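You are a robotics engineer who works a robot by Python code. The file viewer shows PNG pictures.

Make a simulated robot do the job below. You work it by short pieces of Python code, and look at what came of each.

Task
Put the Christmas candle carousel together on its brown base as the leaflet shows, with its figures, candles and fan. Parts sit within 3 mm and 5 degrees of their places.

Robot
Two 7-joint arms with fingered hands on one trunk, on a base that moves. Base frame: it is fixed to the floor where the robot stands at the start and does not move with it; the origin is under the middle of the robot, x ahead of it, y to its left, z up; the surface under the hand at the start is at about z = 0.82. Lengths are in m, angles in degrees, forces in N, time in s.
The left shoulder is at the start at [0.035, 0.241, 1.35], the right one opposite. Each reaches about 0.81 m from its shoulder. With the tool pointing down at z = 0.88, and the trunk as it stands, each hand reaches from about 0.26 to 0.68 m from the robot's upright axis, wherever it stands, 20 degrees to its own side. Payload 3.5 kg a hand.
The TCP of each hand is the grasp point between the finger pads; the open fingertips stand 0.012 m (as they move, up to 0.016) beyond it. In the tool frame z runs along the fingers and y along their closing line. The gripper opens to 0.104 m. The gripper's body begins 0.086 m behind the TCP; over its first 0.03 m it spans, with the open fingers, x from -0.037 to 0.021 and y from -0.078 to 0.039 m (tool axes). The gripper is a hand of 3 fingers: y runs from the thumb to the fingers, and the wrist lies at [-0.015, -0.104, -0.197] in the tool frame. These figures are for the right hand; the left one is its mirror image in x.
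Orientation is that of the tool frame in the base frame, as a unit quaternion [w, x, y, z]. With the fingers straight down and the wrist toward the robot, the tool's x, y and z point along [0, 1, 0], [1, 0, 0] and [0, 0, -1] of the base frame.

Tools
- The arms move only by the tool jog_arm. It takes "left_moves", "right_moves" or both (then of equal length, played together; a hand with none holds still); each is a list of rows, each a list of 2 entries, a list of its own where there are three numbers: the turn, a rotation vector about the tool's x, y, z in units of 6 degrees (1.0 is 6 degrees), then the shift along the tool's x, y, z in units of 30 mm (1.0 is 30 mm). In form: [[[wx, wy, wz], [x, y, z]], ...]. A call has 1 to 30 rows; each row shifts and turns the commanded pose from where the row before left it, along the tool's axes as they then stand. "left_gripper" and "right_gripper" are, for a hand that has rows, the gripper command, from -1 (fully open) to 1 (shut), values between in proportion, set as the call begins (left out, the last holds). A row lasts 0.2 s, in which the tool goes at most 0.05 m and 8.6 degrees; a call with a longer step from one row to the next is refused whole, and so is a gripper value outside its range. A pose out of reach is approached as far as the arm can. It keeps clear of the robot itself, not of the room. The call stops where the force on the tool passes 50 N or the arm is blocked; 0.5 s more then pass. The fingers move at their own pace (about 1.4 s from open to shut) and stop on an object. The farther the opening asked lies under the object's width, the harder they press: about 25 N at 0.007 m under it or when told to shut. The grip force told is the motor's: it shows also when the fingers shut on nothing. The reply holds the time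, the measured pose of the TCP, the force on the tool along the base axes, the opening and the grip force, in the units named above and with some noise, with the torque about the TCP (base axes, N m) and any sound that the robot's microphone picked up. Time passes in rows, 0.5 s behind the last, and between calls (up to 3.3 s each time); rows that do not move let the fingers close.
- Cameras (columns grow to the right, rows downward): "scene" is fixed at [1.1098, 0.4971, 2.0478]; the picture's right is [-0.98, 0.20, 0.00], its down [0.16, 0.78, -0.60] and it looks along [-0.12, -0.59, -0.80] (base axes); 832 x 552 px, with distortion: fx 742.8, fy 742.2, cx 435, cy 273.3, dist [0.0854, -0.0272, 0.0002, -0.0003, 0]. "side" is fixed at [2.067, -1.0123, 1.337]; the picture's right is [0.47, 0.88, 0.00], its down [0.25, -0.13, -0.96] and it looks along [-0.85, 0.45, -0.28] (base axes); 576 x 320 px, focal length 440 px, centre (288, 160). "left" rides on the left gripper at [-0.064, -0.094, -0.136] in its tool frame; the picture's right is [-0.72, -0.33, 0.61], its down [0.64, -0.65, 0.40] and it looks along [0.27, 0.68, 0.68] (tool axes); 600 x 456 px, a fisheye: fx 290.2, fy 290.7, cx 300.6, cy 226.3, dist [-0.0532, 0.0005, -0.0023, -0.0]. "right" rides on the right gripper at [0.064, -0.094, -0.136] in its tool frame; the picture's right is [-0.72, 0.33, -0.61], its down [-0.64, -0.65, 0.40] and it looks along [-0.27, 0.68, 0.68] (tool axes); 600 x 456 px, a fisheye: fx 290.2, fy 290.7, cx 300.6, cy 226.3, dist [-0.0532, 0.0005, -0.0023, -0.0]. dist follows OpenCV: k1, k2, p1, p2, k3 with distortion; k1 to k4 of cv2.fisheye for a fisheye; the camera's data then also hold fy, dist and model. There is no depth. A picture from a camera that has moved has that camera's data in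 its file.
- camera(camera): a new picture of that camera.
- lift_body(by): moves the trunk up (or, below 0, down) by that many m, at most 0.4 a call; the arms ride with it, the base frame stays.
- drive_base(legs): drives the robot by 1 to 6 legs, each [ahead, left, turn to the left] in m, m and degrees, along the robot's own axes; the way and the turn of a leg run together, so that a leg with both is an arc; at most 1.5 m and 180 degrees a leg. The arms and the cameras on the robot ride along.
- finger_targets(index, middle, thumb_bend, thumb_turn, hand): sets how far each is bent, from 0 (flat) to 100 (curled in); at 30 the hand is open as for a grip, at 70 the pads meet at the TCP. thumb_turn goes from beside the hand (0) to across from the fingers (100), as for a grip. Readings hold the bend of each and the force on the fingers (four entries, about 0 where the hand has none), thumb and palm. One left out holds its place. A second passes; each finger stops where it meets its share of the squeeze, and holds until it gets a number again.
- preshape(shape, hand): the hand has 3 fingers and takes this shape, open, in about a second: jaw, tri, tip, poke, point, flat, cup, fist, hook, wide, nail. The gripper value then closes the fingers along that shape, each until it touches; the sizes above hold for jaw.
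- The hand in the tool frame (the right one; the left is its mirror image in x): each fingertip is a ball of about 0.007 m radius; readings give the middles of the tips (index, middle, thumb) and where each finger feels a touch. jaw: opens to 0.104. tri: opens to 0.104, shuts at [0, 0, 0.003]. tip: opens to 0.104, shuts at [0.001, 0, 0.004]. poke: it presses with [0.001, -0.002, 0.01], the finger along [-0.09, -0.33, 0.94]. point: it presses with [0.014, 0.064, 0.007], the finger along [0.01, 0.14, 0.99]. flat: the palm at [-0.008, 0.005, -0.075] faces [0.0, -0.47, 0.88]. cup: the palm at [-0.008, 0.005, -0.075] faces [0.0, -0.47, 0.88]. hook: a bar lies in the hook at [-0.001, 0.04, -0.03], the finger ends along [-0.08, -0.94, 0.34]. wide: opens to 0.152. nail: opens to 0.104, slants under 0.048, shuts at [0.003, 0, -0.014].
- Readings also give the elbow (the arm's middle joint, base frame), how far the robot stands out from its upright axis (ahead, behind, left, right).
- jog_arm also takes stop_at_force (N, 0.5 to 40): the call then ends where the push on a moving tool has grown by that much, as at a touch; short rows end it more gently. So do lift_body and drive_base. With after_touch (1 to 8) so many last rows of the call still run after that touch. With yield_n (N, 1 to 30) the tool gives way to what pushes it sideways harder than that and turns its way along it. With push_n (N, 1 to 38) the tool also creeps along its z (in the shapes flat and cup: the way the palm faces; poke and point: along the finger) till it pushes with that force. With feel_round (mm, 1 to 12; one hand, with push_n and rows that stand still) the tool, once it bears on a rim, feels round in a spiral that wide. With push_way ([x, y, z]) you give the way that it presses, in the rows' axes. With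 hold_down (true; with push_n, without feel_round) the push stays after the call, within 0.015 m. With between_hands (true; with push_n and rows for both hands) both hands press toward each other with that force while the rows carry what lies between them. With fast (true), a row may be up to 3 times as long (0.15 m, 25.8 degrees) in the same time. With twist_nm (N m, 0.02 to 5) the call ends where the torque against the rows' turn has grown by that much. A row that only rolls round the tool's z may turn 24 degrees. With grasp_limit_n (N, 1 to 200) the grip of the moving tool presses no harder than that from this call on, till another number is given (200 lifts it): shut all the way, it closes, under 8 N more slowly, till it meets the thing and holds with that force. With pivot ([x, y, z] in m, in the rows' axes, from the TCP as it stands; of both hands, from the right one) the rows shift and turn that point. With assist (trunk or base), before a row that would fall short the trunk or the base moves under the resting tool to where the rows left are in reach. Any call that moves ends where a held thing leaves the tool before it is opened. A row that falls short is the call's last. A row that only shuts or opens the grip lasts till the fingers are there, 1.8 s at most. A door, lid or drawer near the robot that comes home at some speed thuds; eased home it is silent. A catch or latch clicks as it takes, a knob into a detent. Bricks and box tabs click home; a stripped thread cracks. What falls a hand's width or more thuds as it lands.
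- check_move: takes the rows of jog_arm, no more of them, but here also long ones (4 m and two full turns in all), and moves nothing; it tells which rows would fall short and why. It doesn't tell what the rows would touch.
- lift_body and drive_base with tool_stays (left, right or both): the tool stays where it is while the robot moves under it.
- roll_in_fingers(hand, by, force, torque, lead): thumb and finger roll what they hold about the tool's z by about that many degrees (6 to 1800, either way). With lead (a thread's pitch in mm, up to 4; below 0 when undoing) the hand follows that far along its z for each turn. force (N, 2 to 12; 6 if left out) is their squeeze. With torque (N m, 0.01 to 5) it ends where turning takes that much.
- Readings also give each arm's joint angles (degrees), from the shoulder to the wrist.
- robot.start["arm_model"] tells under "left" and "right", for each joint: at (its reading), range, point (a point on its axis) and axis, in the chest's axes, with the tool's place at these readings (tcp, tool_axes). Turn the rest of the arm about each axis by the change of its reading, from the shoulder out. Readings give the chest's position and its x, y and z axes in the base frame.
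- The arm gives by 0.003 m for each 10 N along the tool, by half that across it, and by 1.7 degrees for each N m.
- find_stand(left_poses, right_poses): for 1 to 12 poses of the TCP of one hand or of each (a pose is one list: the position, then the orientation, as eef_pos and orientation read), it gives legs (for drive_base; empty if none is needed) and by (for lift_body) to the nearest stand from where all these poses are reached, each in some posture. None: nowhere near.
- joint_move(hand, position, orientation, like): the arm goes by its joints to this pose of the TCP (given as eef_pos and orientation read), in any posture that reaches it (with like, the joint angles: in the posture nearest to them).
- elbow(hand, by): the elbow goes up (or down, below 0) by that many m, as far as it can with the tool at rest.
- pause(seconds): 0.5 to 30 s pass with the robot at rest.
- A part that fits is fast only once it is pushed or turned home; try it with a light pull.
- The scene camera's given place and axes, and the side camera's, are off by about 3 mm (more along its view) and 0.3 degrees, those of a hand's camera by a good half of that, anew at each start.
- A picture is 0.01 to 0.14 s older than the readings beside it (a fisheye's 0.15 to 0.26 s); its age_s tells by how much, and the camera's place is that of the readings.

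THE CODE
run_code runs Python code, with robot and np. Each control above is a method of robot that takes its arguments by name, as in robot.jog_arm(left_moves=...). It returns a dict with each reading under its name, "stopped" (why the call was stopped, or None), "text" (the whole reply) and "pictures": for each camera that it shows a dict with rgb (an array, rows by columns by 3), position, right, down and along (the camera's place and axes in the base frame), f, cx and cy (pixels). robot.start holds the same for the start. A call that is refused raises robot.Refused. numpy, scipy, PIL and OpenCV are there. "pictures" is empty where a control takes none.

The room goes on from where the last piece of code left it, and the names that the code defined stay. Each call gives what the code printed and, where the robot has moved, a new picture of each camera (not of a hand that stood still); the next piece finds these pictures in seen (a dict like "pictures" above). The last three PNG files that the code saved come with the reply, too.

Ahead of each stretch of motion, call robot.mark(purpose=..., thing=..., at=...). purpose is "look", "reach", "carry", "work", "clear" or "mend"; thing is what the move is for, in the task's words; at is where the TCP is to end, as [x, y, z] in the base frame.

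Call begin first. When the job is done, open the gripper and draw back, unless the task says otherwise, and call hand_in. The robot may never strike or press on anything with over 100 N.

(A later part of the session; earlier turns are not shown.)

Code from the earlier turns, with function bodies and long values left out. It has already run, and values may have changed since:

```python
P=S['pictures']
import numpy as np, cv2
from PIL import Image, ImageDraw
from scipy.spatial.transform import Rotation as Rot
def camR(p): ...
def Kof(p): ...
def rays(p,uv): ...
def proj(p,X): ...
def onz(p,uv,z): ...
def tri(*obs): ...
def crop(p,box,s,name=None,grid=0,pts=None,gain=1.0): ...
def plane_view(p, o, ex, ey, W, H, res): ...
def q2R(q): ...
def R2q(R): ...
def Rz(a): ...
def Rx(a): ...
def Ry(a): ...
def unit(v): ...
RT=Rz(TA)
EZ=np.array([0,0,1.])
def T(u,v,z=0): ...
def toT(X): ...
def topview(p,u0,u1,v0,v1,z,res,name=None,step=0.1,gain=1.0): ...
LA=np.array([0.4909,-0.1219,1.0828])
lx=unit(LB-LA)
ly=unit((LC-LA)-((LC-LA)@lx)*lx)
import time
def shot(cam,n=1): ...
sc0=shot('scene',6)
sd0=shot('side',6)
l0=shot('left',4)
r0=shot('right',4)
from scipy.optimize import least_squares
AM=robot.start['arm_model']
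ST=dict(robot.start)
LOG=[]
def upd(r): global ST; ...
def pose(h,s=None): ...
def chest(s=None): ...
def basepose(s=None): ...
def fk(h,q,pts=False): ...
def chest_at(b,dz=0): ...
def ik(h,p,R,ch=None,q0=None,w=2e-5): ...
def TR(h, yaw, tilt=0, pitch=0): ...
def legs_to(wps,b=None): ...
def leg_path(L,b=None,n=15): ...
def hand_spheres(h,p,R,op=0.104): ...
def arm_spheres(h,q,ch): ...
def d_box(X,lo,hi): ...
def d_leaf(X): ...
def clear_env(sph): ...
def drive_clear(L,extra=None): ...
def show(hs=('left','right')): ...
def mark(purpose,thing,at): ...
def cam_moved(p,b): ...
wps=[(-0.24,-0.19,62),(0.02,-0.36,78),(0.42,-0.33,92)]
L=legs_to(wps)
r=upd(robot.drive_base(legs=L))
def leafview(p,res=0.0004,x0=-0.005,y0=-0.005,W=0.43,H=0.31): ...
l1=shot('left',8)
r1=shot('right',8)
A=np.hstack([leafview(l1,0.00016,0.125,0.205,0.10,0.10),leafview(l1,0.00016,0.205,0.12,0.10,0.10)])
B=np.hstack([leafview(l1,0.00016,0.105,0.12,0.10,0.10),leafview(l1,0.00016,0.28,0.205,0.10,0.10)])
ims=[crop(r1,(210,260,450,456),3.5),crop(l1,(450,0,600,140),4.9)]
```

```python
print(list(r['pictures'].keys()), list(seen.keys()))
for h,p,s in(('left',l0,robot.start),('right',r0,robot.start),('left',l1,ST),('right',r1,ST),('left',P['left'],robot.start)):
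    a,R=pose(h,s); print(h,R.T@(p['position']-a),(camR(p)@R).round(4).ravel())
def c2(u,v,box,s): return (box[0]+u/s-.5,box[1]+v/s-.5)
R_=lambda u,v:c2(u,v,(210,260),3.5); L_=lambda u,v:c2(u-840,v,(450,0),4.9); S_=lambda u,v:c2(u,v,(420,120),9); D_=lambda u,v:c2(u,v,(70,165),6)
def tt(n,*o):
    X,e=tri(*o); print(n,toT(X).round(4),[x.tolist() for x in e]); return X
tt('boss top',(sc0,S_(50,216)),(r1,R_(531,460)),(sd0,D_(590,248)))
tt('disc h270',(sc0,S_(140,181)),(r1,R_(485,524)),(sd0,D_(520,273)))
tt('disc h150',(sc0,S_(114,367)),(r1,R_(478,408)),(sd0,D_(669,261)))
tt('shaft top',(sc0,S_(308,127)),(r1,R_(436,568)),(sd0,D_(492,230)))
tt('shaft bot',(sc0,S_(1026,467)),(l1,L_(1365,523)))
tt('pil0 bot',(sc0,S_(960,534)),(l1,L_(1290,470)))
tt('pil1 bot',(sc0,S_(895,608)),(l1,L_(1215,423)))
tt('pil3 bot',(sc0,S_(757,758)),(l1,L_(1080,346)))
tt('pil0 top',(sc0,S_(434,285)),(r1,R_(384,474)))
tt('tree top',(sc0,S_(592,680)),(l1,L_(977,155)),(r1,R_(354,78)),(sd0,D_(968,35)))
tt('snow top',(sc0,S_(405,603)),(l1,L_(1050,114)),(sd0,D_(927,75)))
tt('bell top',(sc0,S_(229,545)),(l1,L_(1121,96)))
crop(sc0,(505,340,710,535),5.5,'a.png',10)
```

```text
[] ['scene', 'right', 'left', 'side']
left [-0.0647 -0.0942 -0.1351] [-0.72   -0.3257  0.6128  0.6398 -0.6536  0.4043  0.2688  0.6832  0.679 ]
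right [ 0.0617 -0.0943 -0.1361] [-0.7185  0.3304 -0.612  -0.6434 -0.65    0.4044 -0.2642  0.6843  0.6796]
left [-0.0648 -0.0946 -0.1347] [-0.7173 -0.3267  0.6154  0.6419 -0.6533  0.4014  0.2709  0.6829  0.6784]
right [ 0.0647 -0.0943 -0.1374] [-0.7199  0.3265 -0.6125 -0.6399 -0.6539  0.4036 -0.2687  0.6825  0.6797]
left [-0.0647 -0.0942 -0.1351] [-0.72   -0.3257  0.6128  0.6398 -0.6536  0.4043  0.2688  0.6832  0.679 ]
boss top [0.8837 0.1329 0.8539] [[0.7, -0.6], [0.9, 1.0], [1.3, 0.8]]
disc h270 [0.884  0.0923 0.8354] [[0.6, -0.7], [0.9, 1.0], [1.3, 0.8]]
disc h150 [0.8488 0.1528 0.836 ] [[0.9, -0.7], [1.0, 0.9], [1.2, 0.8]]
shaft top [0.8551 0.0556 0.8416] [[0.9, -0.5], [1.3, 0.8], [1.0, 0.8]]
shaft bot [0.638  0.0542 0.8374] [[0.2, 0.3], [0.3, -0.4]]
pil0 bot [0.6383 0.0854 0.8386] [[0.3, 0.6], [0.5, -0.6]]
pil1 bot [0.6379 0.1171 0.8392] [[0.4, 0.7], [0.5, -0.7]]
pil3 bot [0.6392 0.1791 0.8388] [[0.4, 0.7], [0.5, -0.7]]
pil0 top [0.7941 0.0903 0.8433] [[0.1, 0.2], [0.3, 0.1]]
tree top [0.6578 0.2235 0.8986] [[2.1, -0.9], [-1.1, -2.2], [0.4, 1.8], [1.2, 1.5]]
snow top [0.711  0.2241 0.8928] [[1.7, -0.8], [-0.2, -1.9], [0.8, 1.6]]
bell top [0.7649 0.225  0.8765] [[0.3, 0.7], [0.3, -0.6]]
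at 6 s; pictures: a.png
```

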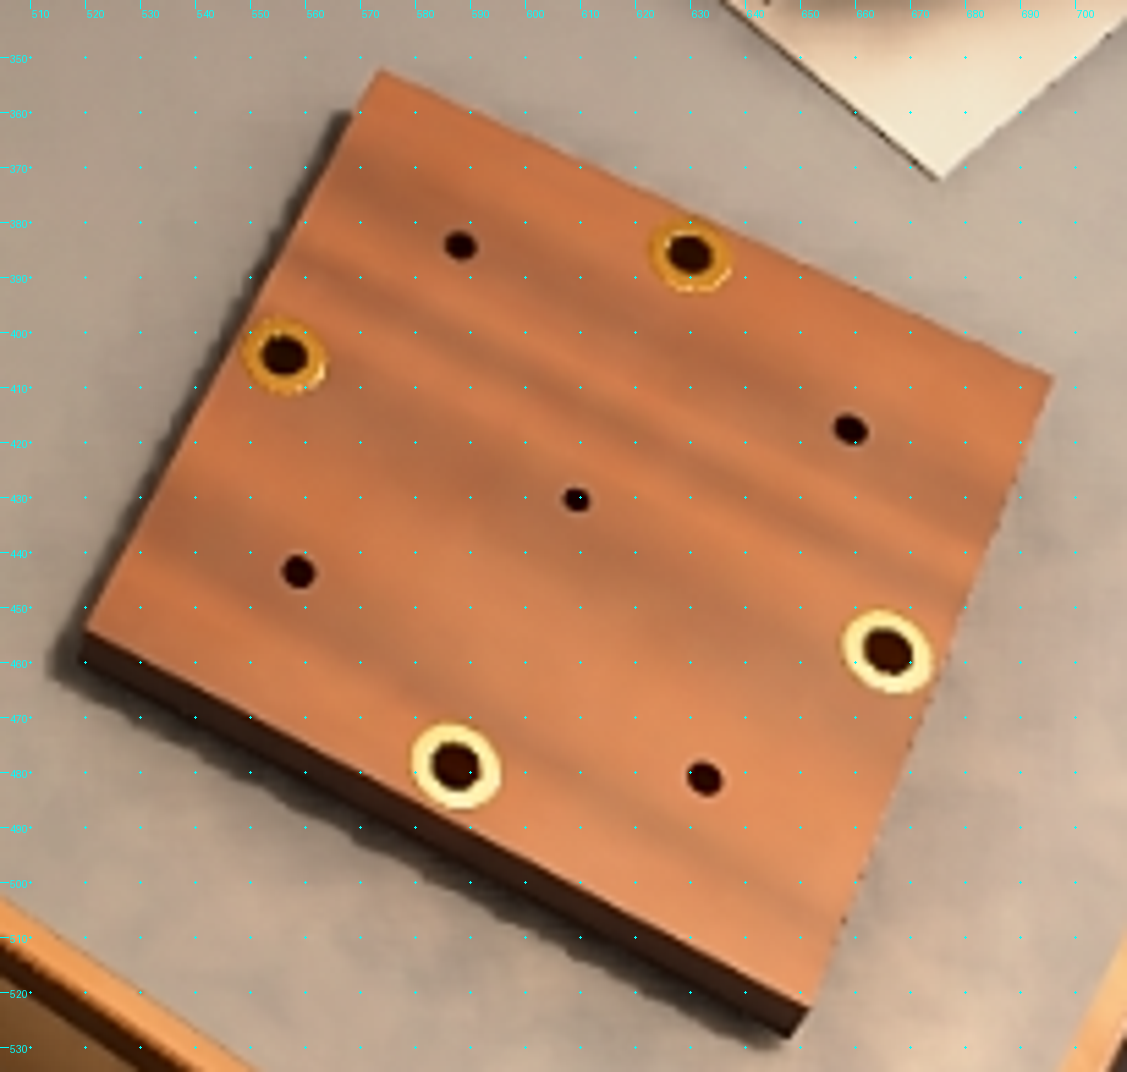

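```python
def ikrep(h,p,R,b,dz=0,q0=None,tag=''):
    ch=chest_at(b,dz); q,e=ik(h,p,R,ch,q0); rg=np.array(AM[h]['range']); m=np.minimum(q-rg[:,0],rg[:,1]-q)
    print(tag,h,'err %.4f'%e,np.round(q).astype(int),'margin %.0f(j%d)'%(m.min(),m.argmin()+1)); return q
bP=(0.82,-0.33,90); bQ=(-0.28,0.55,0)
ikrep('left',T(.722,.055,.843),TR('left',90),bP,tag='shaft pick')
ikrep('right',T(.884,.133,.85),TR('right',45,30),bP,tag='disc pick')
for y in(30,45,60):
    ikrep('left',T(.208,.529,.915),TR('left',y,90),bQ,tag='shaft place %d'%y)
for z in(0.87,1.08):
    ikrep('right',T(.208,.529,z),TR('right',-45,30),bQ,tag='disc place')
L=legs_to([bP]); print(L,drive_clear(L))
mark('reach','shaft',T(0.68,-0.01,1.014))
r=upd(robot.drive_base(legs=L)); show()
l2=shot('left',4); r2=shot('right',4)
for h,p in(('left',l2),('right',r2)):
    a,R=pose(h); print(h,R.T@(p['position']-a),(camR(p)@R).round(4).ravel())
for p in(l0,l1,l2,r0,r1,r2): print(p['position'][2],camR(p)[:,2])
```

```text
shaft pick left err 0.0000 [ -3   2 -26 101 -19 -62  30] margin 25(j2)
disc pick right err 0.0000 [  3  -7 -25  85 -39 -53  93] margin 16(j2)
shaft place 30 left err 0.0001 [  6 -23  12  55 120 -37 -64] margin 0(j2)
shaft place 45 left err 0.0001 [  4 -17 -14  52  12  34  64] margin 6(j2)
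shaft place 60 left err 0.0001 [  9 -23 -15  40  32  51  47] margin 0(j2)
disc place right err 0.0000 [ 10 -10 -30  78 -40 -58  97] margin 13(j2)
disc place right err 0.0000 [ 19 -16 -31 109 -34 -93  74] margin 7(j2)
[[-0.0021, -0.3972, -1.9]] {'base': 0.08, 'leftleaf': 0.082, 'rightleaf': 0.056}
t 7.9 stop None base [ 0.818 -0.327 90.   ] chest z 1.3512
left [ 0.6821 -0.0056  1.0156] y [-0.001  1.     0.002] z [-0.001  0.002 -1.   ] w 0.1037 g 0.0 F [-0.4  0.6 -0.2] q [ -7   4 -26 142 -16 -97  19]
right [0.9507 0.0633 1.0915] y [-0.001  1.    -0.001] z [-0.002 -0.001 -1.   ] w 0.1036 g 0.0 F [ 0.8 -0.5  0.2] q [  19    4  -25  136   -6 -115   22]
left [-0.0626 -0.0963 -0.1359] [-0.7198 -0.3269  0.6123  0.6399 -0.6545  0.4027  0.2691  0.6817  0.6803]
right [ 0.0647 -0.0947 -0.1362] [-0.7188  0.3266 -0.6137 -0.6417 -0.6513  0.4051 -0.2674  0.685   0.6777]
1.1495 [-0.6128 -0.4043 -0.679 ]
1.1495 [-0.6143 -0.403  -0.6783]
1.1513 [-0.6135 -0.4034 -0.6789]
1.2269 [ 0.6135 -0.4044 -0.6783]
1.2279 [ 0.6125 -0.4036 -0.6797]
1.2279 [ 0.6121 -0.4057 -0.6787]
at 8 s; pictures: scene, right, left, side
```

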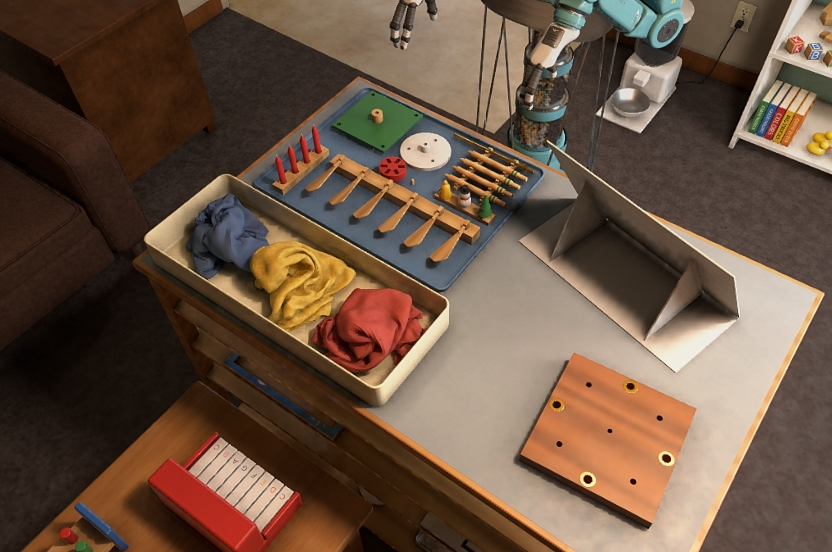

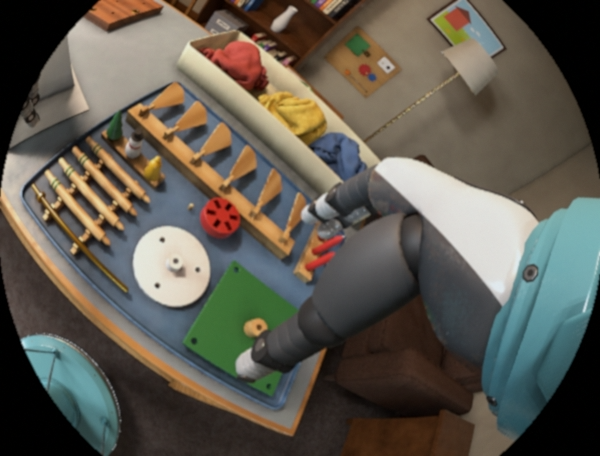

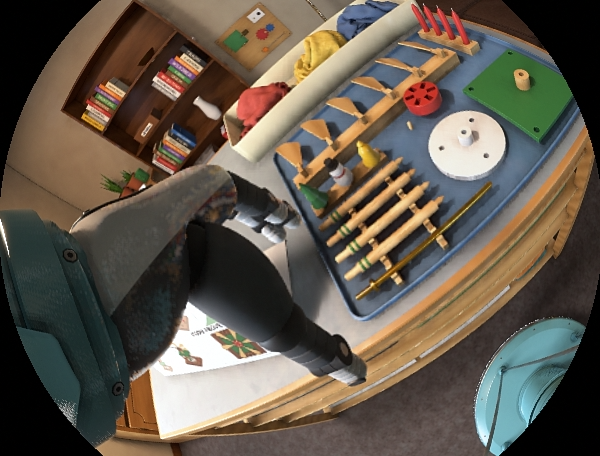

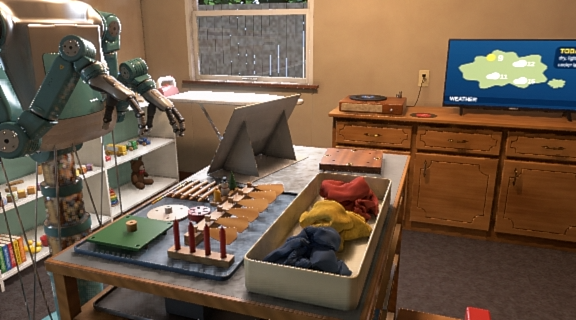

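```python
crop(l2,(270,120,500,325),5.5,'a.png',10)
crop(l2,(340,0,580,190),5.5,'b.png',10)
crop(r2,(100,170,340,400),5,'c.png',10)
```

```text
at 8 s; pictures: a.png, b.png, c.png
```

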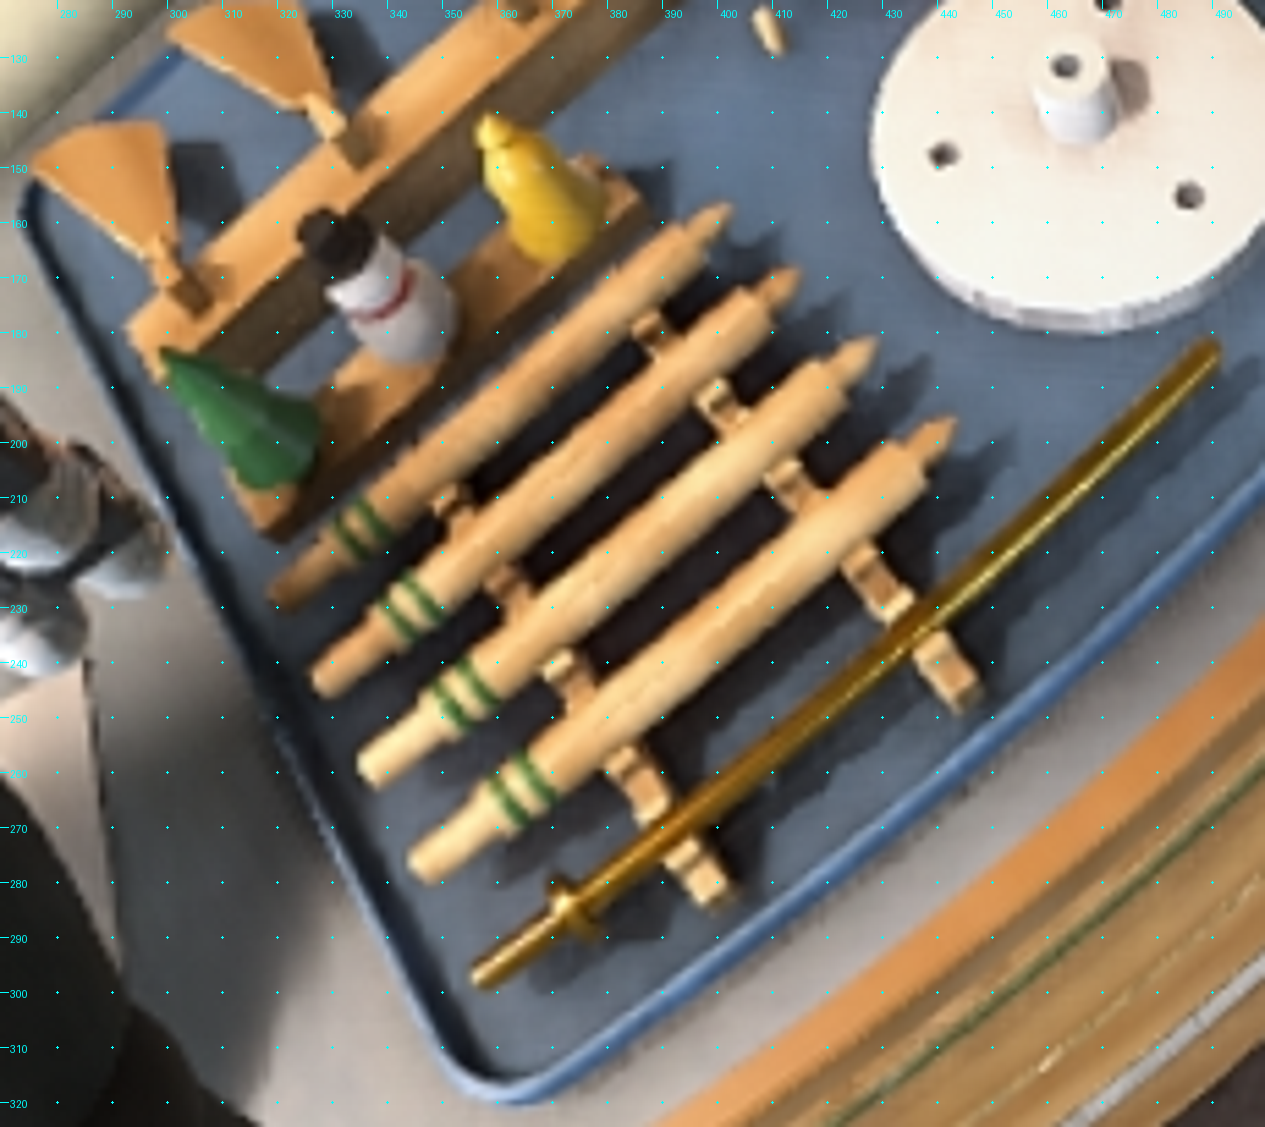

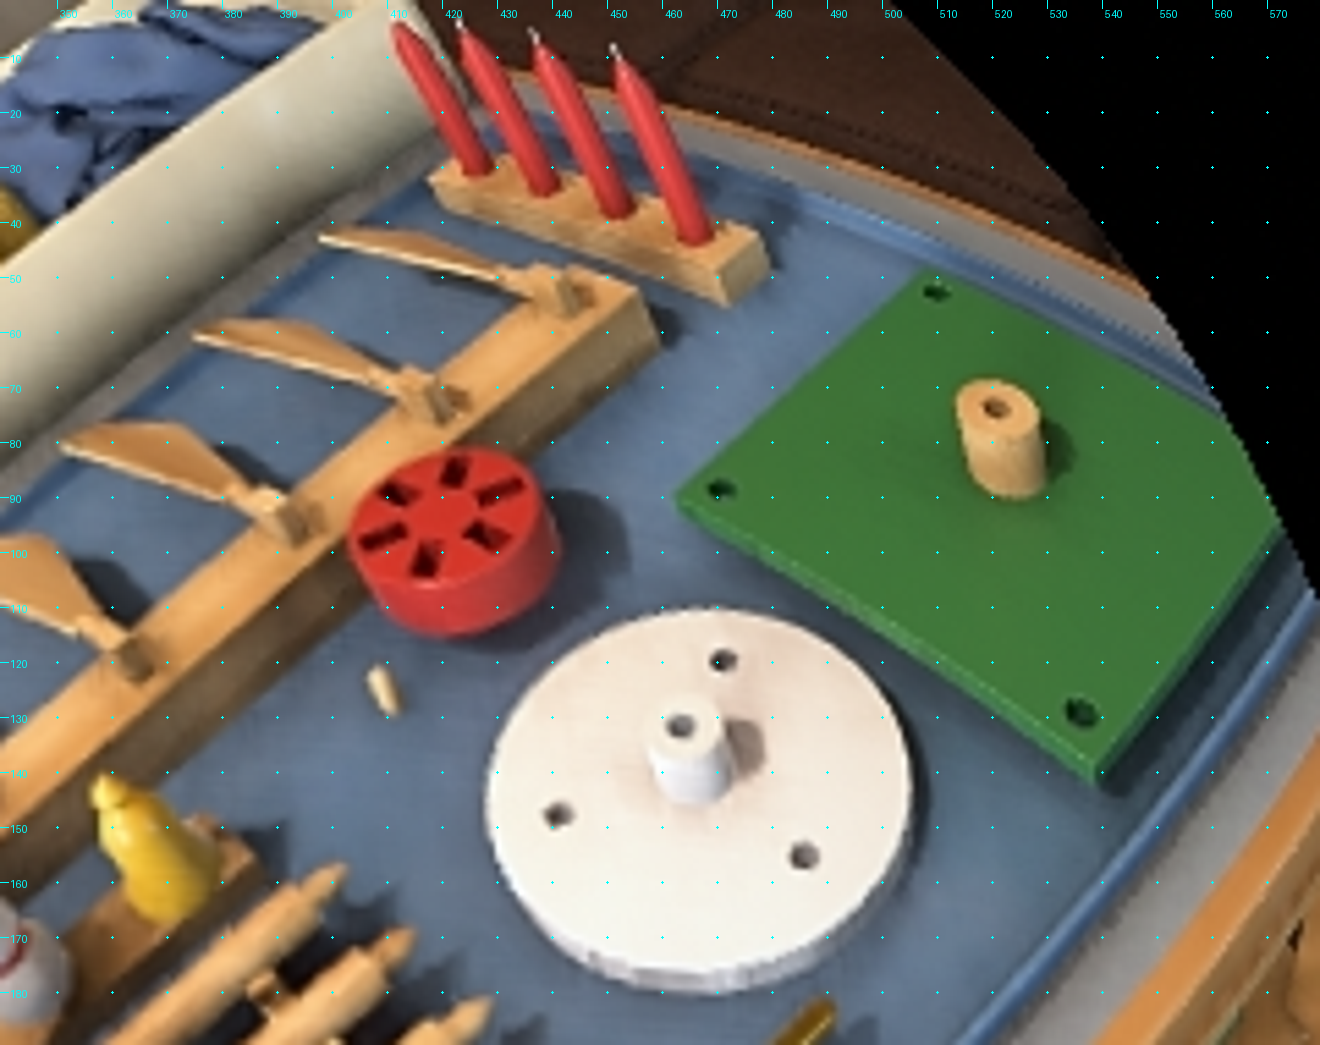

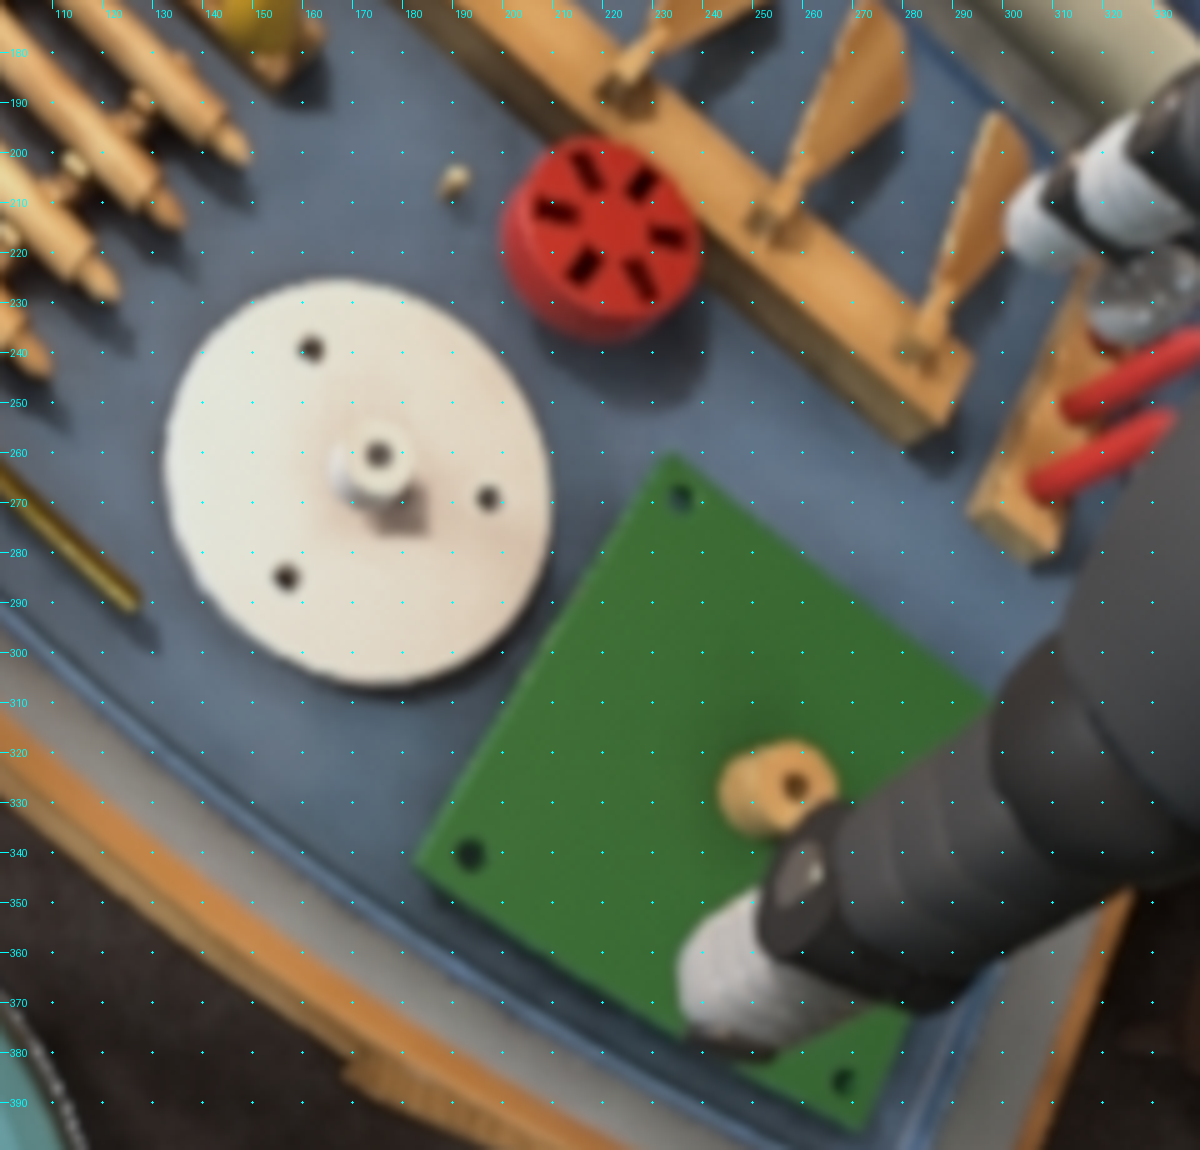

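```python
lib3 = r'''
from scipy import ndimage as ndi
def rv(v): return Rot.from_rotvec(v).as_matrix()
def lg(R): return Rot.from_matrix(R).as_rotvec()
def mkcam(p,pos,Rc):
    q=dict(p); q['position']=np.array(pos); q['right'],q['down'],q['along']=Rc; return q
def blob(p,uv,rad=3.0,search=4,ch=None):
    # centre of a dark spot near uv
    g=p['rgb'].astype(float); g=g.mean(2) if ch is None else g[...,ch]
    u,v=uv; H,W=g.shape; m=int(rad*2+search+3)
    if not(m<u<W-m and m<v<H-m): return None
    u0,v0=int(round(u)),int(round(v)); a=g[v0-m:v0+m+1,u0-m:u0+m+1]
    d=ndi.gaussian_filter(a,rad*0.6)-ndi.gaussian_filter(a,rad*1.3)
    yy,xx=np.mgrid[-m:m+1,-m:m+1]; d[np.hypot(xx,yy)>search]=1e9
    j,i=np.unravel_index(d.argmin(),d.shape); c=np.array([i-m,j-m],float)
    A=cv2.resize(a,None,fx=5,fy=5,interpolation=cv2.INTER_CUBIC); s=(np.arange(A.shape[0])+.5)/5-.5-m; X,Y=np.meshgrid(s,s)
    for it in range(3):
        rr=np.hypot(X-c[0],Y-c[1]); bg=np.median(A[(rr>rad*1.25+.5)&(rr<rad*1.25+1.8)]); lo=A[rr<rad].min()
        w=np.clip(((bg-A)/(bg-lo+1e-6)-0.2)/0.3,0,1)*(rr<rad*1.25+.7)
        if w.sum()<1: return None
        c=np.array([(w*X).sum(),(w*Y).sum()])/w.sum()
    return np.array([u0,v0])+c if bg-lo>15 else None
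VIEWS={}; OBS={}; PTS={}
def addview(n,cam,p,s=None):
    VIEWS[n]=dict(cam=cam,p=p,tcp=pose(cam,s) if cam in('left','right') else None); OBS.setdefault(n,{})
MN={}
def nominal():
    M=np.diag([-1,1,1.]); ps=[];Rs=[]
    for v in VIEWS.values():
        if v['tcp'] is None: continue
        a,R=v['tcp']; t=R.T@(v['p']['position']-a); C=camR(v['p'])@R
        if v['cam']=='left': t=M@t; C=M@C@M
        ps.append(t); Rs.append(C)
    t=np.mean(ps,0); C=Rot.from_matrix(np.array(Rs)).mean().as_matrix()
    MN['right']=(t,C); MN['left']=(M@t,M@C@M)
def tcp_prior(cam,p,tcp):
    t,C=MN[cam]; R2=camR(p).T@C; R=Rot.from_matrix(np.array([R2,tcp[1]])).mean().as_matrix()
    return (tcp[0]+p['position']-R@t)/2,R
CAL={k:np.zeros(6) for k in('left','right','scene','side')}
def cam_from_tcp(cam,p,a,R,c=None):
    c=CAL[cam] if c is None else c; t,C=MN[cam]
    return mkcam(p,a+R@(t+c[:3]),C@rv(c[3:]).T@R.T)
def fixcam(cam,p,c=None):
    c=CAL[cam] if c is None else c; return mkcam(p,np.array(p['position'])+c[:3],camR(p)@rv(c[3:]).T)
def V(n):
    v=VIEWS[n]
    if v['tcp'] is None: return fixcam(v['cam'],v['p'])
    a,R=v.get('est') or tcp_prior(v['cam'],v['p'],v['tcp']); return cam_from_tcp(v['cam'],v['p'],a,R)
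def tcp_of(n):
    v=VIEWS[n]; return v.get('est') or tcp_prior(v['cam'],v['p'],v['tcp'])
def bundle(extra=None,verbose=True):
    cams=list(CAL); hv=[n for n in VIEWS if VIEWS[n]['tcp'] is not None and OBS[n]]; 
    pn=[k for k in PTS if sum(k in OBS[n] for n in OBS)>=2]
    pri={n:tcp_prior(VIEWS[n]['cam'],VIEWS[n]['p'],VIEWS[n]['tcp']) for n in hv}
    x0=np.r_[np.concatenate([CAL[c] for c in cams]),np.zeros(6*len(hv)),np.concatenate([PTS[k] for k in pn])]
    def un(x): return dict(zip(cams,x[:24].reshape(4,6))),dict(zip(hv,x[24:24+6*len(hv)].reshape(-1,6))),dict(zip(pn,x[24+6*len(hv):].reshape(-1,3)))
    def f(x,rep=False):
        C,D,X=un(x); r=[]
        for c in cams: r+=[C[c][:3]/(0.0017 if c in('left','right') else 0.004),C[c][3:]/np.radians(0.17 if c in('left','right') else 0.3)]
        for n in hv: r+=[D[n][:3]/0.0006,D[n][3:]/np.radians(0.08)]
        for n,o in OBS.items():
            ks=[k for k in o if k in X]
            if not ks: continue
            v=VIEWS[n]; c=v['cam']
            q=fixcam(c,v['p'],C[c]) if v['tcp'] is None else cam_from_tcp(c,v['p'],pri[n][0]+D[n][:3],pri[n][1]@rv(D[n][3:]),C[c])
            e=proj(q,np.array([X[k] for k in ks]))-np.array([o[k] for k in ks]); r.append(e.ravel()/0.25)
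            if rep: print(n,len(ks),'rms %.2f'%np.sqrt((e**2).mean()),'worst',ks[np.abs(e).max(1).argmax()],'%.2f'%np.abs(e).max(), (D[n][:3]*1000).round(1) if n in D else '')
        if extra: r.append(extra(C,D,X))
        return np.concatenate(r)
    s=least_squares(f,x0,x_scale=1e-3,loss='soft_l1',f_scale=2.0,max_nfev=25); C,D,X=un(s.x)
    CAL.update(C); PTS.update(X)
    for n in hv: VIEWS[n]['est']=(pri[n][0]+D[n][:3],pri[n][1]@rv(D[n][3:]))
    if verbose:
        f(s.x,True); sd=np.sqrt(np.diag(np.linalg.inv(s.jac.T@s.jac)))
        for i,c in enumerate(cams): print(c,(C[c][:3]*1000).round(1),np.degrees(C[c][3:]).round(2),'sd',(sd[6*i:6*i+3]*1000).round(1),np.degrees(sd[6*i+3:6*i+6]).round(2))
RAD={}
def detect(n,keys,search=4):
    q=V(n); got=[]
    for k in keys:
        uv=proj(q,PTS[k]); rad=max(1.8,np.linalg.norm(proj(q,PTS[k]+RAD[k]*unit(np.cross(PTS[k]-q['position'],EZ)))-uv))
        b=blob(q,uv,rad,search,0 if k[0] in 'bh' else (1 if k[0]=='r' else None))
        if b is not None: OBS[n][k]=b; got.append(k)
    return got
'''
open('lib3.py','w').write(lib3); exec(lib3)
addview('sc0','scene',sc0); addview('sd0','side',sd0)
addview('l0','left',l0,robot.start); addview('r0','right',r0,robot.start)
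addview('l1','left',l1,LOG[0]); addview('r1','right',r1,LOG[0]); addview('l2','left',l2,LOG[1]); addview('r2','right',r2,LOG[1])
nominal(); print(MN)
bs={'b0':(577,499),'bp1':(460,245),'bp2':(298,571),'bp3':(704,778),'bp4':(850,429),'bc1':(284,354),'bc2':(456,767),'bc3':(887,651),'bc4':(689,254)}
for k,uv in bs.items():
    PTS[k]=onz(sc0,c2(*uv,(505,340),5.5),0.845); RAD[k]={'b0':.0035,'bp':.0045,'bc':.0065}[k[:2]]
Lb=lambda u,v:c2(u,v,(340,0),5.5); Rc_=lambda u,v:c2(u,v,(100,170),5)
pairs={'d0':((681,726),(378,454)),'d30':((722,660),(488,498)),'d150':((558,814),(311,348)),'d270':((804,856),(286,577)),
'r0':((995,408),(795,786)),'r135':((721,489),(681,496)),'r225':((1080,712),(470,855)),
'h90':((394,494),(643,184)),'h30':((455,470),(668,236)),'h330':((501,491),(641,280)),'h270':((488,536),(584,266)),'h210':((425,560),(556,210)),'h150':((382,538),(588,168))}
for k,(a,b) in pairs.items():
    PTS[k]=tt(k,(V('l2'),Lb(*a)),(V('r2'),Rc_(*b))); RAD[k]=0.005 if k[0]=='h' else 0.0036
PTS['r45']=onz(V('l2'),Lb(936,292),PTS['r135'][2]); PTS['r315']=onz(V('r2'),Rc_(843,1080),PTS['r135'][2]); RAD['r45']=RAD['r315']=0.0036
B=list(bs); D=[k for k in PTS if k[0] in 'dr']; Hh=[k for k in PTS if k[0]=='h']
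for n,ks in(('sc0',B+D+Hh),('l0',B),('r0',B),('r1',D),('l2',[k for k in D if k!='r315']+Hh),('r2',[k for k in D if k!='r45']+Hh),('sd0',D)):
    print(n,len(detect(n,ks,3)),len(ks))
tiles=[]
for n in('sc0','l0','r0','r1','l2','r2','sd0'):
    row=[np.array(crop(VIEWS[n]['p'],(int(u)-7,int(v)-7,int(u)+8,int(v)+8),4,pts=[(u,v)])) for u,v in OBS[n].values()]
    row+= [np.zeros((60,60,3),np.uint8)]*(24-len(row)); tiles.append(np.hstack(row))
Image.fromarray(np.vstack(tiles)).save('a.png')
```

```text
{'right': (array([ 0.0639, -0.0947, -0.1359]), array([[-0.7191,  0.3271, -0.6131],
       [-0.6411, -0.6528,  0.4036],
       [-0.2682,  0.6833,  0.6791]])), 'left': (array([-0.0639, -0.0947, -0.1359]), array([[-0.7191, -0.3271,  0.6131],
       [ 0.6411, -0.6528,  0.4036],
       [ 0.2682,  0.6833,  0.6791]]))}
d0 [0.8918 0.1281 0.8579] [[-2.1, -0.6], [-0.2, 2.2]]
d30 [0.9255 0.1475 0.8407] [[-1.9, -0.6], [-0.2, 2.1]]
d150 [0.8574 0.1471 0.8414] [[-2.0, -0.6], [-0.2, 2.1]]
d270 [0.8913 0.0881 0.8405] [[-2.0, -0.7], [-0.2, 2.1]]
r0 [1.0393 0.1195 0.8699] [[-1.6, -0.5], [-0.1, 1.9]]
r135 [0.9726 0.1839 0.8503] [[-2.1, -0.6], [-0.2, 2.3]]
r225 [0.9728 0.0534 0.8496] [[-1.6, -0.5], [-0.1, 1.8]]
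h90 [0.9046 0.2558 0.8647] [[-1.7, -0.4], [-0.2, 1.8]]
h30 [0.9212 0.2439 0.8672] [[-2.1, -0.6], [-0.3, 2.2]]
h330 [0.9227 0.2252 0.866 ] [[-2.1, -0.6], [-0.3, 2.2]]
h270 [0.9063 0.2151 0.866 ] [[-2.3, -0.6], [-0.3, 2.4]]
h210 [0.8887 0.2245 0.8658] [[-2.1, -0.6], [-0.3, 2.2]]
h150 [0.8882 0.2447 0.8652] [[-2.2, -0.6], [-0.3, 2.4]]
sc0 22 24
l0 9 9
r0 9 9
r1 4 9
l2 14 14
r2 14 14
sd0 8 9
at 8 s; pictures: a.png
```

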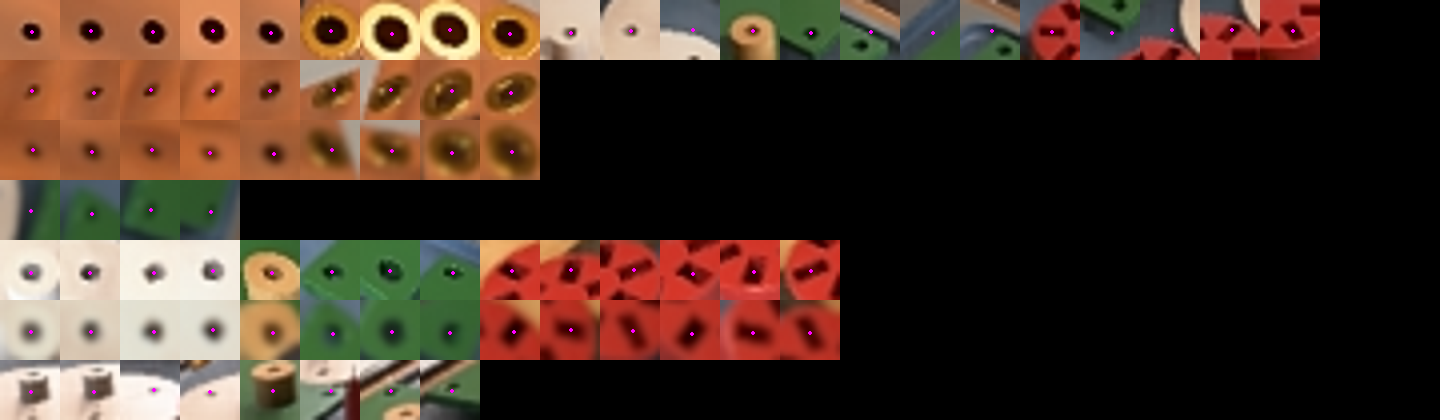

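```python
for n in('l0','r0'):
    for k in B[5:]: OBS[n].pop(k,None)
for k in D+Hh: OBS['sc0'].pop(k,None)
OBS['r1']={}; OBS['sd0']={}
def seed(n,k,uv,rad=2.0):
    b=blob(VIEWS[n]['p'],uv,rad,1.5,0 if k[0] in 'bh' else (1 if k[0]=='r' else None)); OBS[n][k]=np.array(uv) if b is None else b
A_=lambda u,v:c2(u,v,(240,65),4)
for k,uv in {'d0':(741,316),'d30':(675,334),'d150':(770,383),'d270':(782,300),'r0':(548,190),'r45':(396,236),'r135':(571,324),'r225':(705,201),'r315':(532,118)}.items(): seed('sc0',k,A_(*uv))
for k,uv in {'d0':(531,460),'d30':(551,453),'d150':(478,408),'d270':(485,524),'r135':(622,424),'r225':(565,613)}.items(): seed('r1',k,R_(*uv),1.8)
for k,uv in {'d0':(590,248),'d30':(588,318),'d150':(669,261),'d270':(520,273),'r0':(369,344),'r45':(406,483),'r135':(596,351),'r225':(346,312),'r315':(138,436)}.items(): OBS['sd0'][k]=np.array(D_(*uv))
t0=time.time(); bundle(); print(time.time()-t0)
for k in PTS: print(k,toT(PTS[k]).round(4))
```

```text
sc0 14 rms 0.07 worst r0 0.14 
sd0 9 rms 0.16 worst r315 0.41 
l0 5 rms 0.07 worst bp2 0.11 [ 0.  -0.7  0.1]
r0 5 rms 0.08 worst bp3 0.14 [-0.   0.4 -0.1]
r1 6 rms 0.18 worst d0 0.41 [ 0.3 -1.2  0.5]
l2 14 rms 0.06 worst d150 0.13 [-0.7  0.7 -0.2]
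r2 14 rms 0.09 worst r315 0.23 [ 0.1  0.5 -0.4]
left [2.5 0.4 0.2] [-0.09  0.03 -0.05] sd [1.6 1.3 1.4] [0.14 0.14 0.12]
right [-1.4 -0.6  0.9] [ 0.13 -0.2   0.09] sd [1.5 1.3 1.4] [0.14 0.14 0.11]
scene [2.8 7.3 4.9] [-0.14 -0.26 -0.05] sd [3.8 2.9 3.7] [0.13 0.16 0.12]
side [11.8 -6.2  1.3] [-0.28 -0.25 -0.16] sd [5.2 3.7 3.4] [0.23 0.16 0.16]
1.9735937118530273
b0 [0.2067 0.5377 0.8449]
bp1 [0.2795 0.4774 0.8444]
bp2 [0.2661 0.6104 0.8453]
bp3 [0.1339 0.5973 0.8446]
bp4 [0.147  0.4648 0.8441]
bc1 [0.3046 0.5401 0.845 ]
bc2 [0.1943 0.6307 0.845 ]
bc3 [0.1048 0.5207 0.845 ]
bc4 [0.2146 0.4309 0.845 ]
d0 [0.8931 0.1334 0.8482]
d30 [0.928  0.1531 0.8303]
d150 [0.858  0.1535 0.83  ]
d270 [0.893  0.0925 0.83  ]
r0 [1.0433 0.1236 0.8626]
r135 [0.9762 0.1905 0.8405]
r225 [0.9763 0.0566 0.84  ]
h90 [0.9059 0.2624 0.8568]
h30 [0.9235 0.2525 0.8575]
h330 [0.9241 0.234  0.8562]
h270 [0.9079 0.223  0.8565]
h210 [0.8901 0.2322 0.8559]
h150 [0.8895 0.2516 0.8567]
r45 [1.1093 0.1897 0.8407]
r315 [1.1092 0.0564 0.8403]
at 8 s; pictures: none, as the robot has not moved
```

```python
lib4 = r'''
from scipy.spatial.transform import Slerp
CUR={}
def snap(h,name=None,n=2):
    p=shot(h,n); a,R=tcp_prior(h,p,pose(h)); CUR[h]=(a,R)
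    if name: addview(name,h,p)
    q=cam_from_tcp(h,p,a,R); q['tcp']=(a,R); q['hand']=h; q['tips']=np.array(ST[h+'_fingertips']); q['raw']=p; return q
def here(h): return CUR.get(h) or pose(h)
def gv(w): return float(np.clip(1-2*w/0.104,-1,1))
def timeline(start,wps,v=0.04,w=7.5):
    Ps=[start[0]];Rs=[start[1]];ts=[0]
    for wp in wps:
        p=np.array(wp[0],float); R=Rs[-1] if wp[1] is None else wp[1]; vv=wp[2] if len(wp)>2 else v
        ts.append(ts[-1]+max(np.linalg.norm(p-Ps[-1])/vv,np.degrees(np.linalg.norm(lg(Rs[-1].T@R)))/w,1e-3)); Ps.append(p); Rs.append(R)
    return np.array(ts),np.array(Ps),np.array(Rs)
def sample(tl,N,sm=1.5):
    ts,Ps,Rs=tl; ts=ts*(N-sm)/ts[-1]; sl=Slerp(ts,Rot.from_matrix(Rs)); out=[]
    for i in range(N+1):
        t=np.clip(i-np.linspace(0,sm,13),0,ts[-1])
        out.append((np.array([np.interp(t,ts,Ps[:,k]).mean() for k in range(3)]),sl(t).mean().as_matrix()))
    return out
def to_rows(tr):
    return [[[round(float(x),5) for x in np.degrees(lg(R0.T@R1))/6],[round(float(x),5) for x in R0.T@(p1-p0)/0.03]] for (p0,R0),(p1,R1) in zip(tr[:-1],tr[1:])]
def plan(left=None,right=None,sm=1.5,minrows=1,v=0.04,w=7.5):
    tls={h:timeline(here(h),x,v,w) for h,x in(('left',left),('right',right)) if x}
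    N=max(minrows,int(np.ceil(max(t[0][-1] for t in tls.values())+sm)))
    return {h:sample(t,N,sm) for h,t in tls.items()}
def vet(trs,extra=None):
    out={}; sp={}
    for h,tr in trs.items():
        q=np.array(ST[h+'_joint angles']); rg=np.array(AM[h]['range']); sp[h]=[]; em=0; mm=(999,0)
        for p,R in tr:
            q,e=ik(h,p,R,None,q); em=max(em,e); m=np.minimum(q-rg[:,0],rg[:,1]-q); mm=min(mm,(m.min(),m.argmin()+1))
            s=hand_spheres(h,p,R,min(0.06,ST[h+'_gripper_width']))+arm_spheres(h,q,chest())+[(p+R@np.array(c),r) for c,r in (extra or {}).get(h,[])]; sp[h].append(s)
            for k,x in clear_env(s).items(): out[h[0]+k]=min(out.get(h[0]+k,9),x)
        print(h,'rows',len(tr)-1,'ik err %.4f'%em,'margin %.0f j%d'%mm,'end q',np.round(q).astype(int))
    n=len(next(iter(trs.values())))
    for h in('left','right'):
        if h not in sp: sp[h]=[hand_spheres(h,*pose(h),ST[h+'_gripper_width'])+arm_spheres(h,ST[h+'_joint angles'],chest())+[(pose(h)[0]+pose(h)[1]@np.array(c),r) for c,r in (extra or {}).get(h,[])]]*n
    out['hands']=min(np.linalg.norm(a-b)-r-s for A,B in zip(sp['left'],sp['right']) for a,r in A for b,s in B)
    print({k:round(float(x),3) for k,x in out.items() if x<0.08})
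    rows={h+'_moves':to_rows(tr) for h,tr in trs.items()}
    if n<=31: print(robot.check_move(**rows)['text'][:400])
def run(trs,lg_=None,rg_=None,hold=0,**kw):
    rows={h+'_moves':to_rows(tr)+[[[0,0,0],[0,0,0]]]*hold for h,tr in trs.items()}
    if lg_ is not None: kw['left_gripper']=lg_
    if rg_ is not None: kw['right_gripper']=rg_
    r=upd(robot.jog_arm(**rows,**kw))
    for h,tr in trs.items():
        CUR.pop(h,None); p,R=pose(h); e=toT(p)-toT(tr[-1][0]); print(h,'miss mm',(e*1000).round(1),'deg',np.degrees(lg(R@tr[-1][1].T)@RT).round(1))
    note(r); return r
def note(r):
    known=set(robot.start)|{'pictures'}
    x={k:v for k,v in r.items() if k not in known}
    if x: print(x)
    ls=[l for l in r['text'].split('\n') if l.split(':')[0] not in r]
    if ls: print(ls)
    if r['stopped']: print('STOPPED',r['stopped'])
Z0=[[0,0,0],[0,0,0]]
def jog(h,rows,g=None,**kw):
    if g is not None: kw[h+'_gripper']=g
    r=upd(robot.jog_arm(**{h+'_moves':rows},**kw)); CUR.pop(h,None); note(r); return r
def line(h,d,n):
    R=here(h)[1]; return [[[0,0,0],[float(x) for x in R.T@np.array(d,float)/n/0.03]] for i in range(n)]
def drive(wps,extra=None):
    L=legs_to(wps); r=upd(robot.drive_base(legs=L)); CUR.clear(); note(r); return r
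def shape(h,s):
    r=upd(robot.preshape(shape=s,hand=h)); note(r); print(ST[h+'_fingertips'],ST[h+'_bend']); return r
'''
open('lib4.py','w').write(lib4); exec(lib4)
L2=V('l2'); R2=V('r2'); La=lambda u,v:c2(u,v,(270,120),5.5)
sb=tt('shaft bot',(V('sc0'),S_(1026,467)),(V('l1'),L_(1365,523)),(L2,La(477,976)))
st=tt('shaft top',(V('sc0'),S_(308,127)),(V('r1'),R_(436,568)),(L2,La(1213,348)),(R2,Rc_(135,606)))
CUR['left']=tcp_of('l2'); CUR['right']=tcp_of('r2')
trs=plan(left=[(T(0.728,0.055,0.90),TR('left',90)),(T(0.728,0.055,0.875),None,0.02)],right=[(T(0.893,0.133,0.915),TR('right',45,30)),(T(0.893,0.133,0.89),None,0.02)])
vet(trs)
```

```text
shaft bot [0.6409 0.0574 0.8357] [[0.6, 1.1], [0.6, -1.5], [0.3, 0.4]]
shaft top [0.8635 0.0554 0.836 ] [[0.4, 0.3], [0.5, -0.1], [0.6, 0.2], [0.3, -0.2]]
left rows 10 ik err 0.0000 margin 2 j4 end q [ -4   1 -28 107 -19 -68  29]
right rows 10 ik err 0.0000 margin 0 j6 end q [ -2 -10 -20  96 -37 -56  81]
{'ltable': 0.044, 'rtable': 0.054, 'hands': 0.046}
every row is in reach
left fingertips at the last pose, as now bent (base frame): [[0.758, -0.673, 0.871], [0.747, -0.66, 0.87], [0.669, -0.749, 0.872]]
right fingertips at the last pose, as now bent (base frame): [[0.939, -0.771, 0.89], [0.94, -0.785, 0.881], [0.822, -0.773, 0.888]]
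at 8 s; pictures: scene, side
```

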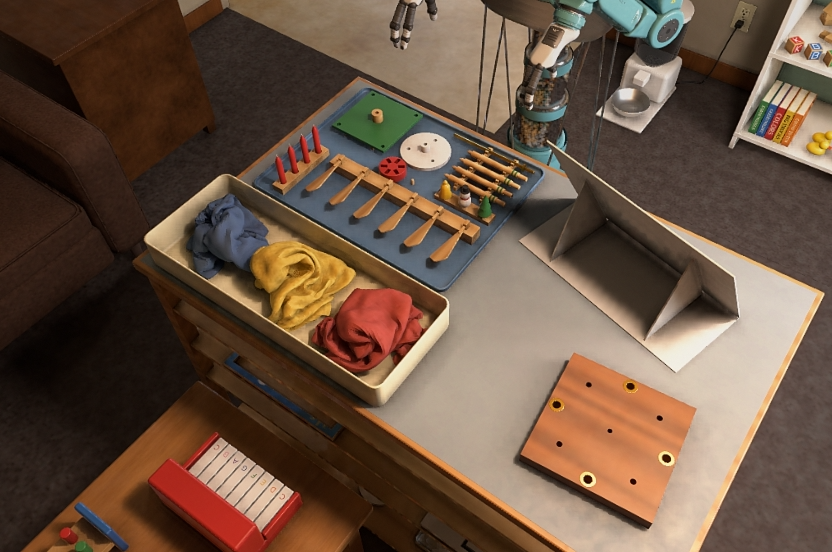

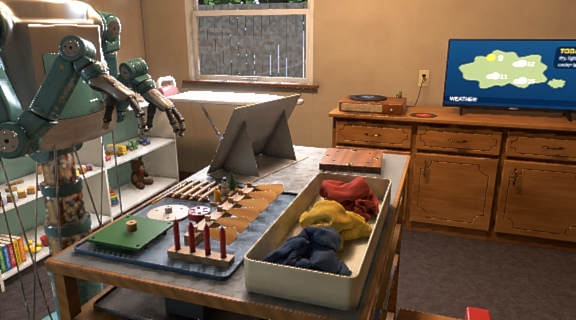

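```python
mark('reach','shaft and disc',T(0.728,0.055,0.875))
shape('right','tip')
r=run(trs,gv(0.016),gv(0.036)); show()
print(ST['left_fingertips'],ST['right_fingertips'],ST['right_bend'])
l3=snap('left','l3',3); r3=snap('right','r3',3)
def tips_uv(q): a,R=q['tcp']; return proj(q,a+q['tips']@R.T)
crop(l3,(200,150,480,400),4.5,'a.png',0,np.r_[tips_uv(l3),proj(l3,np.linspace(sb,st,30))],1.3)
crop(r3,(150,180,420,420),4.5,'b.png',0,np.r_[tips_uv(r3),proj(r3,[PTS[k] for k in D])],1.3)
```

```text
[[0.001, 0.0582, 0.0027], [-0.0092, -0.0035, -0.0422], [-0.001, -0.0591, 0.0023]] [31.0, 90.0, 30.0, 97.0]
left miss mm [-1.3 -1.  -1.1] deg [ 0.  -0.1  0. ]
right miss mm [ 0. -2. -0.] deg [ 0.2 -0.2  0.3]
{"left joints allow a turn about the tool's z of": [230.0, -30.0], "right joints allow a turn about the tool's z of": [40.0, -360.0]}
t 11.3 stop None base [ 0.818 -0.327 90.   ] chest z 1.3503
left [0.7267 0.054  0.8739] y [-0.001  1.     0.001] z [ 0.002  0.001 -1.   ] w 0.0151 g 0.0 F [-0.   0.3 -0.3] q [  5  14 -41 107 -14 -73  45]
right [0.893 0.131 0.89 ] y [0.704 0.711 0.005] z [-0.352  0.355 -0.866] w 0.0336 g 0.1 F [-0.1 -0.5 -0.4] q [ 13  12 -47  96 -25 -71 108]
[[-0.0061, 0.0152, 0.0036], [0.0117, 0.015, 0.0044], [-0.0001, -0.0156, 0.0033]] [[0.0012, 0.0249, 0.0046], [-0.0093, -0.0042, -0.0471], [-0.0002, -0.0259, 0.0024]] [56.0, 93.0, 57.0, 100.0]
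at 11 s; pictures: scene, right, left, side, a.png, b.png
```

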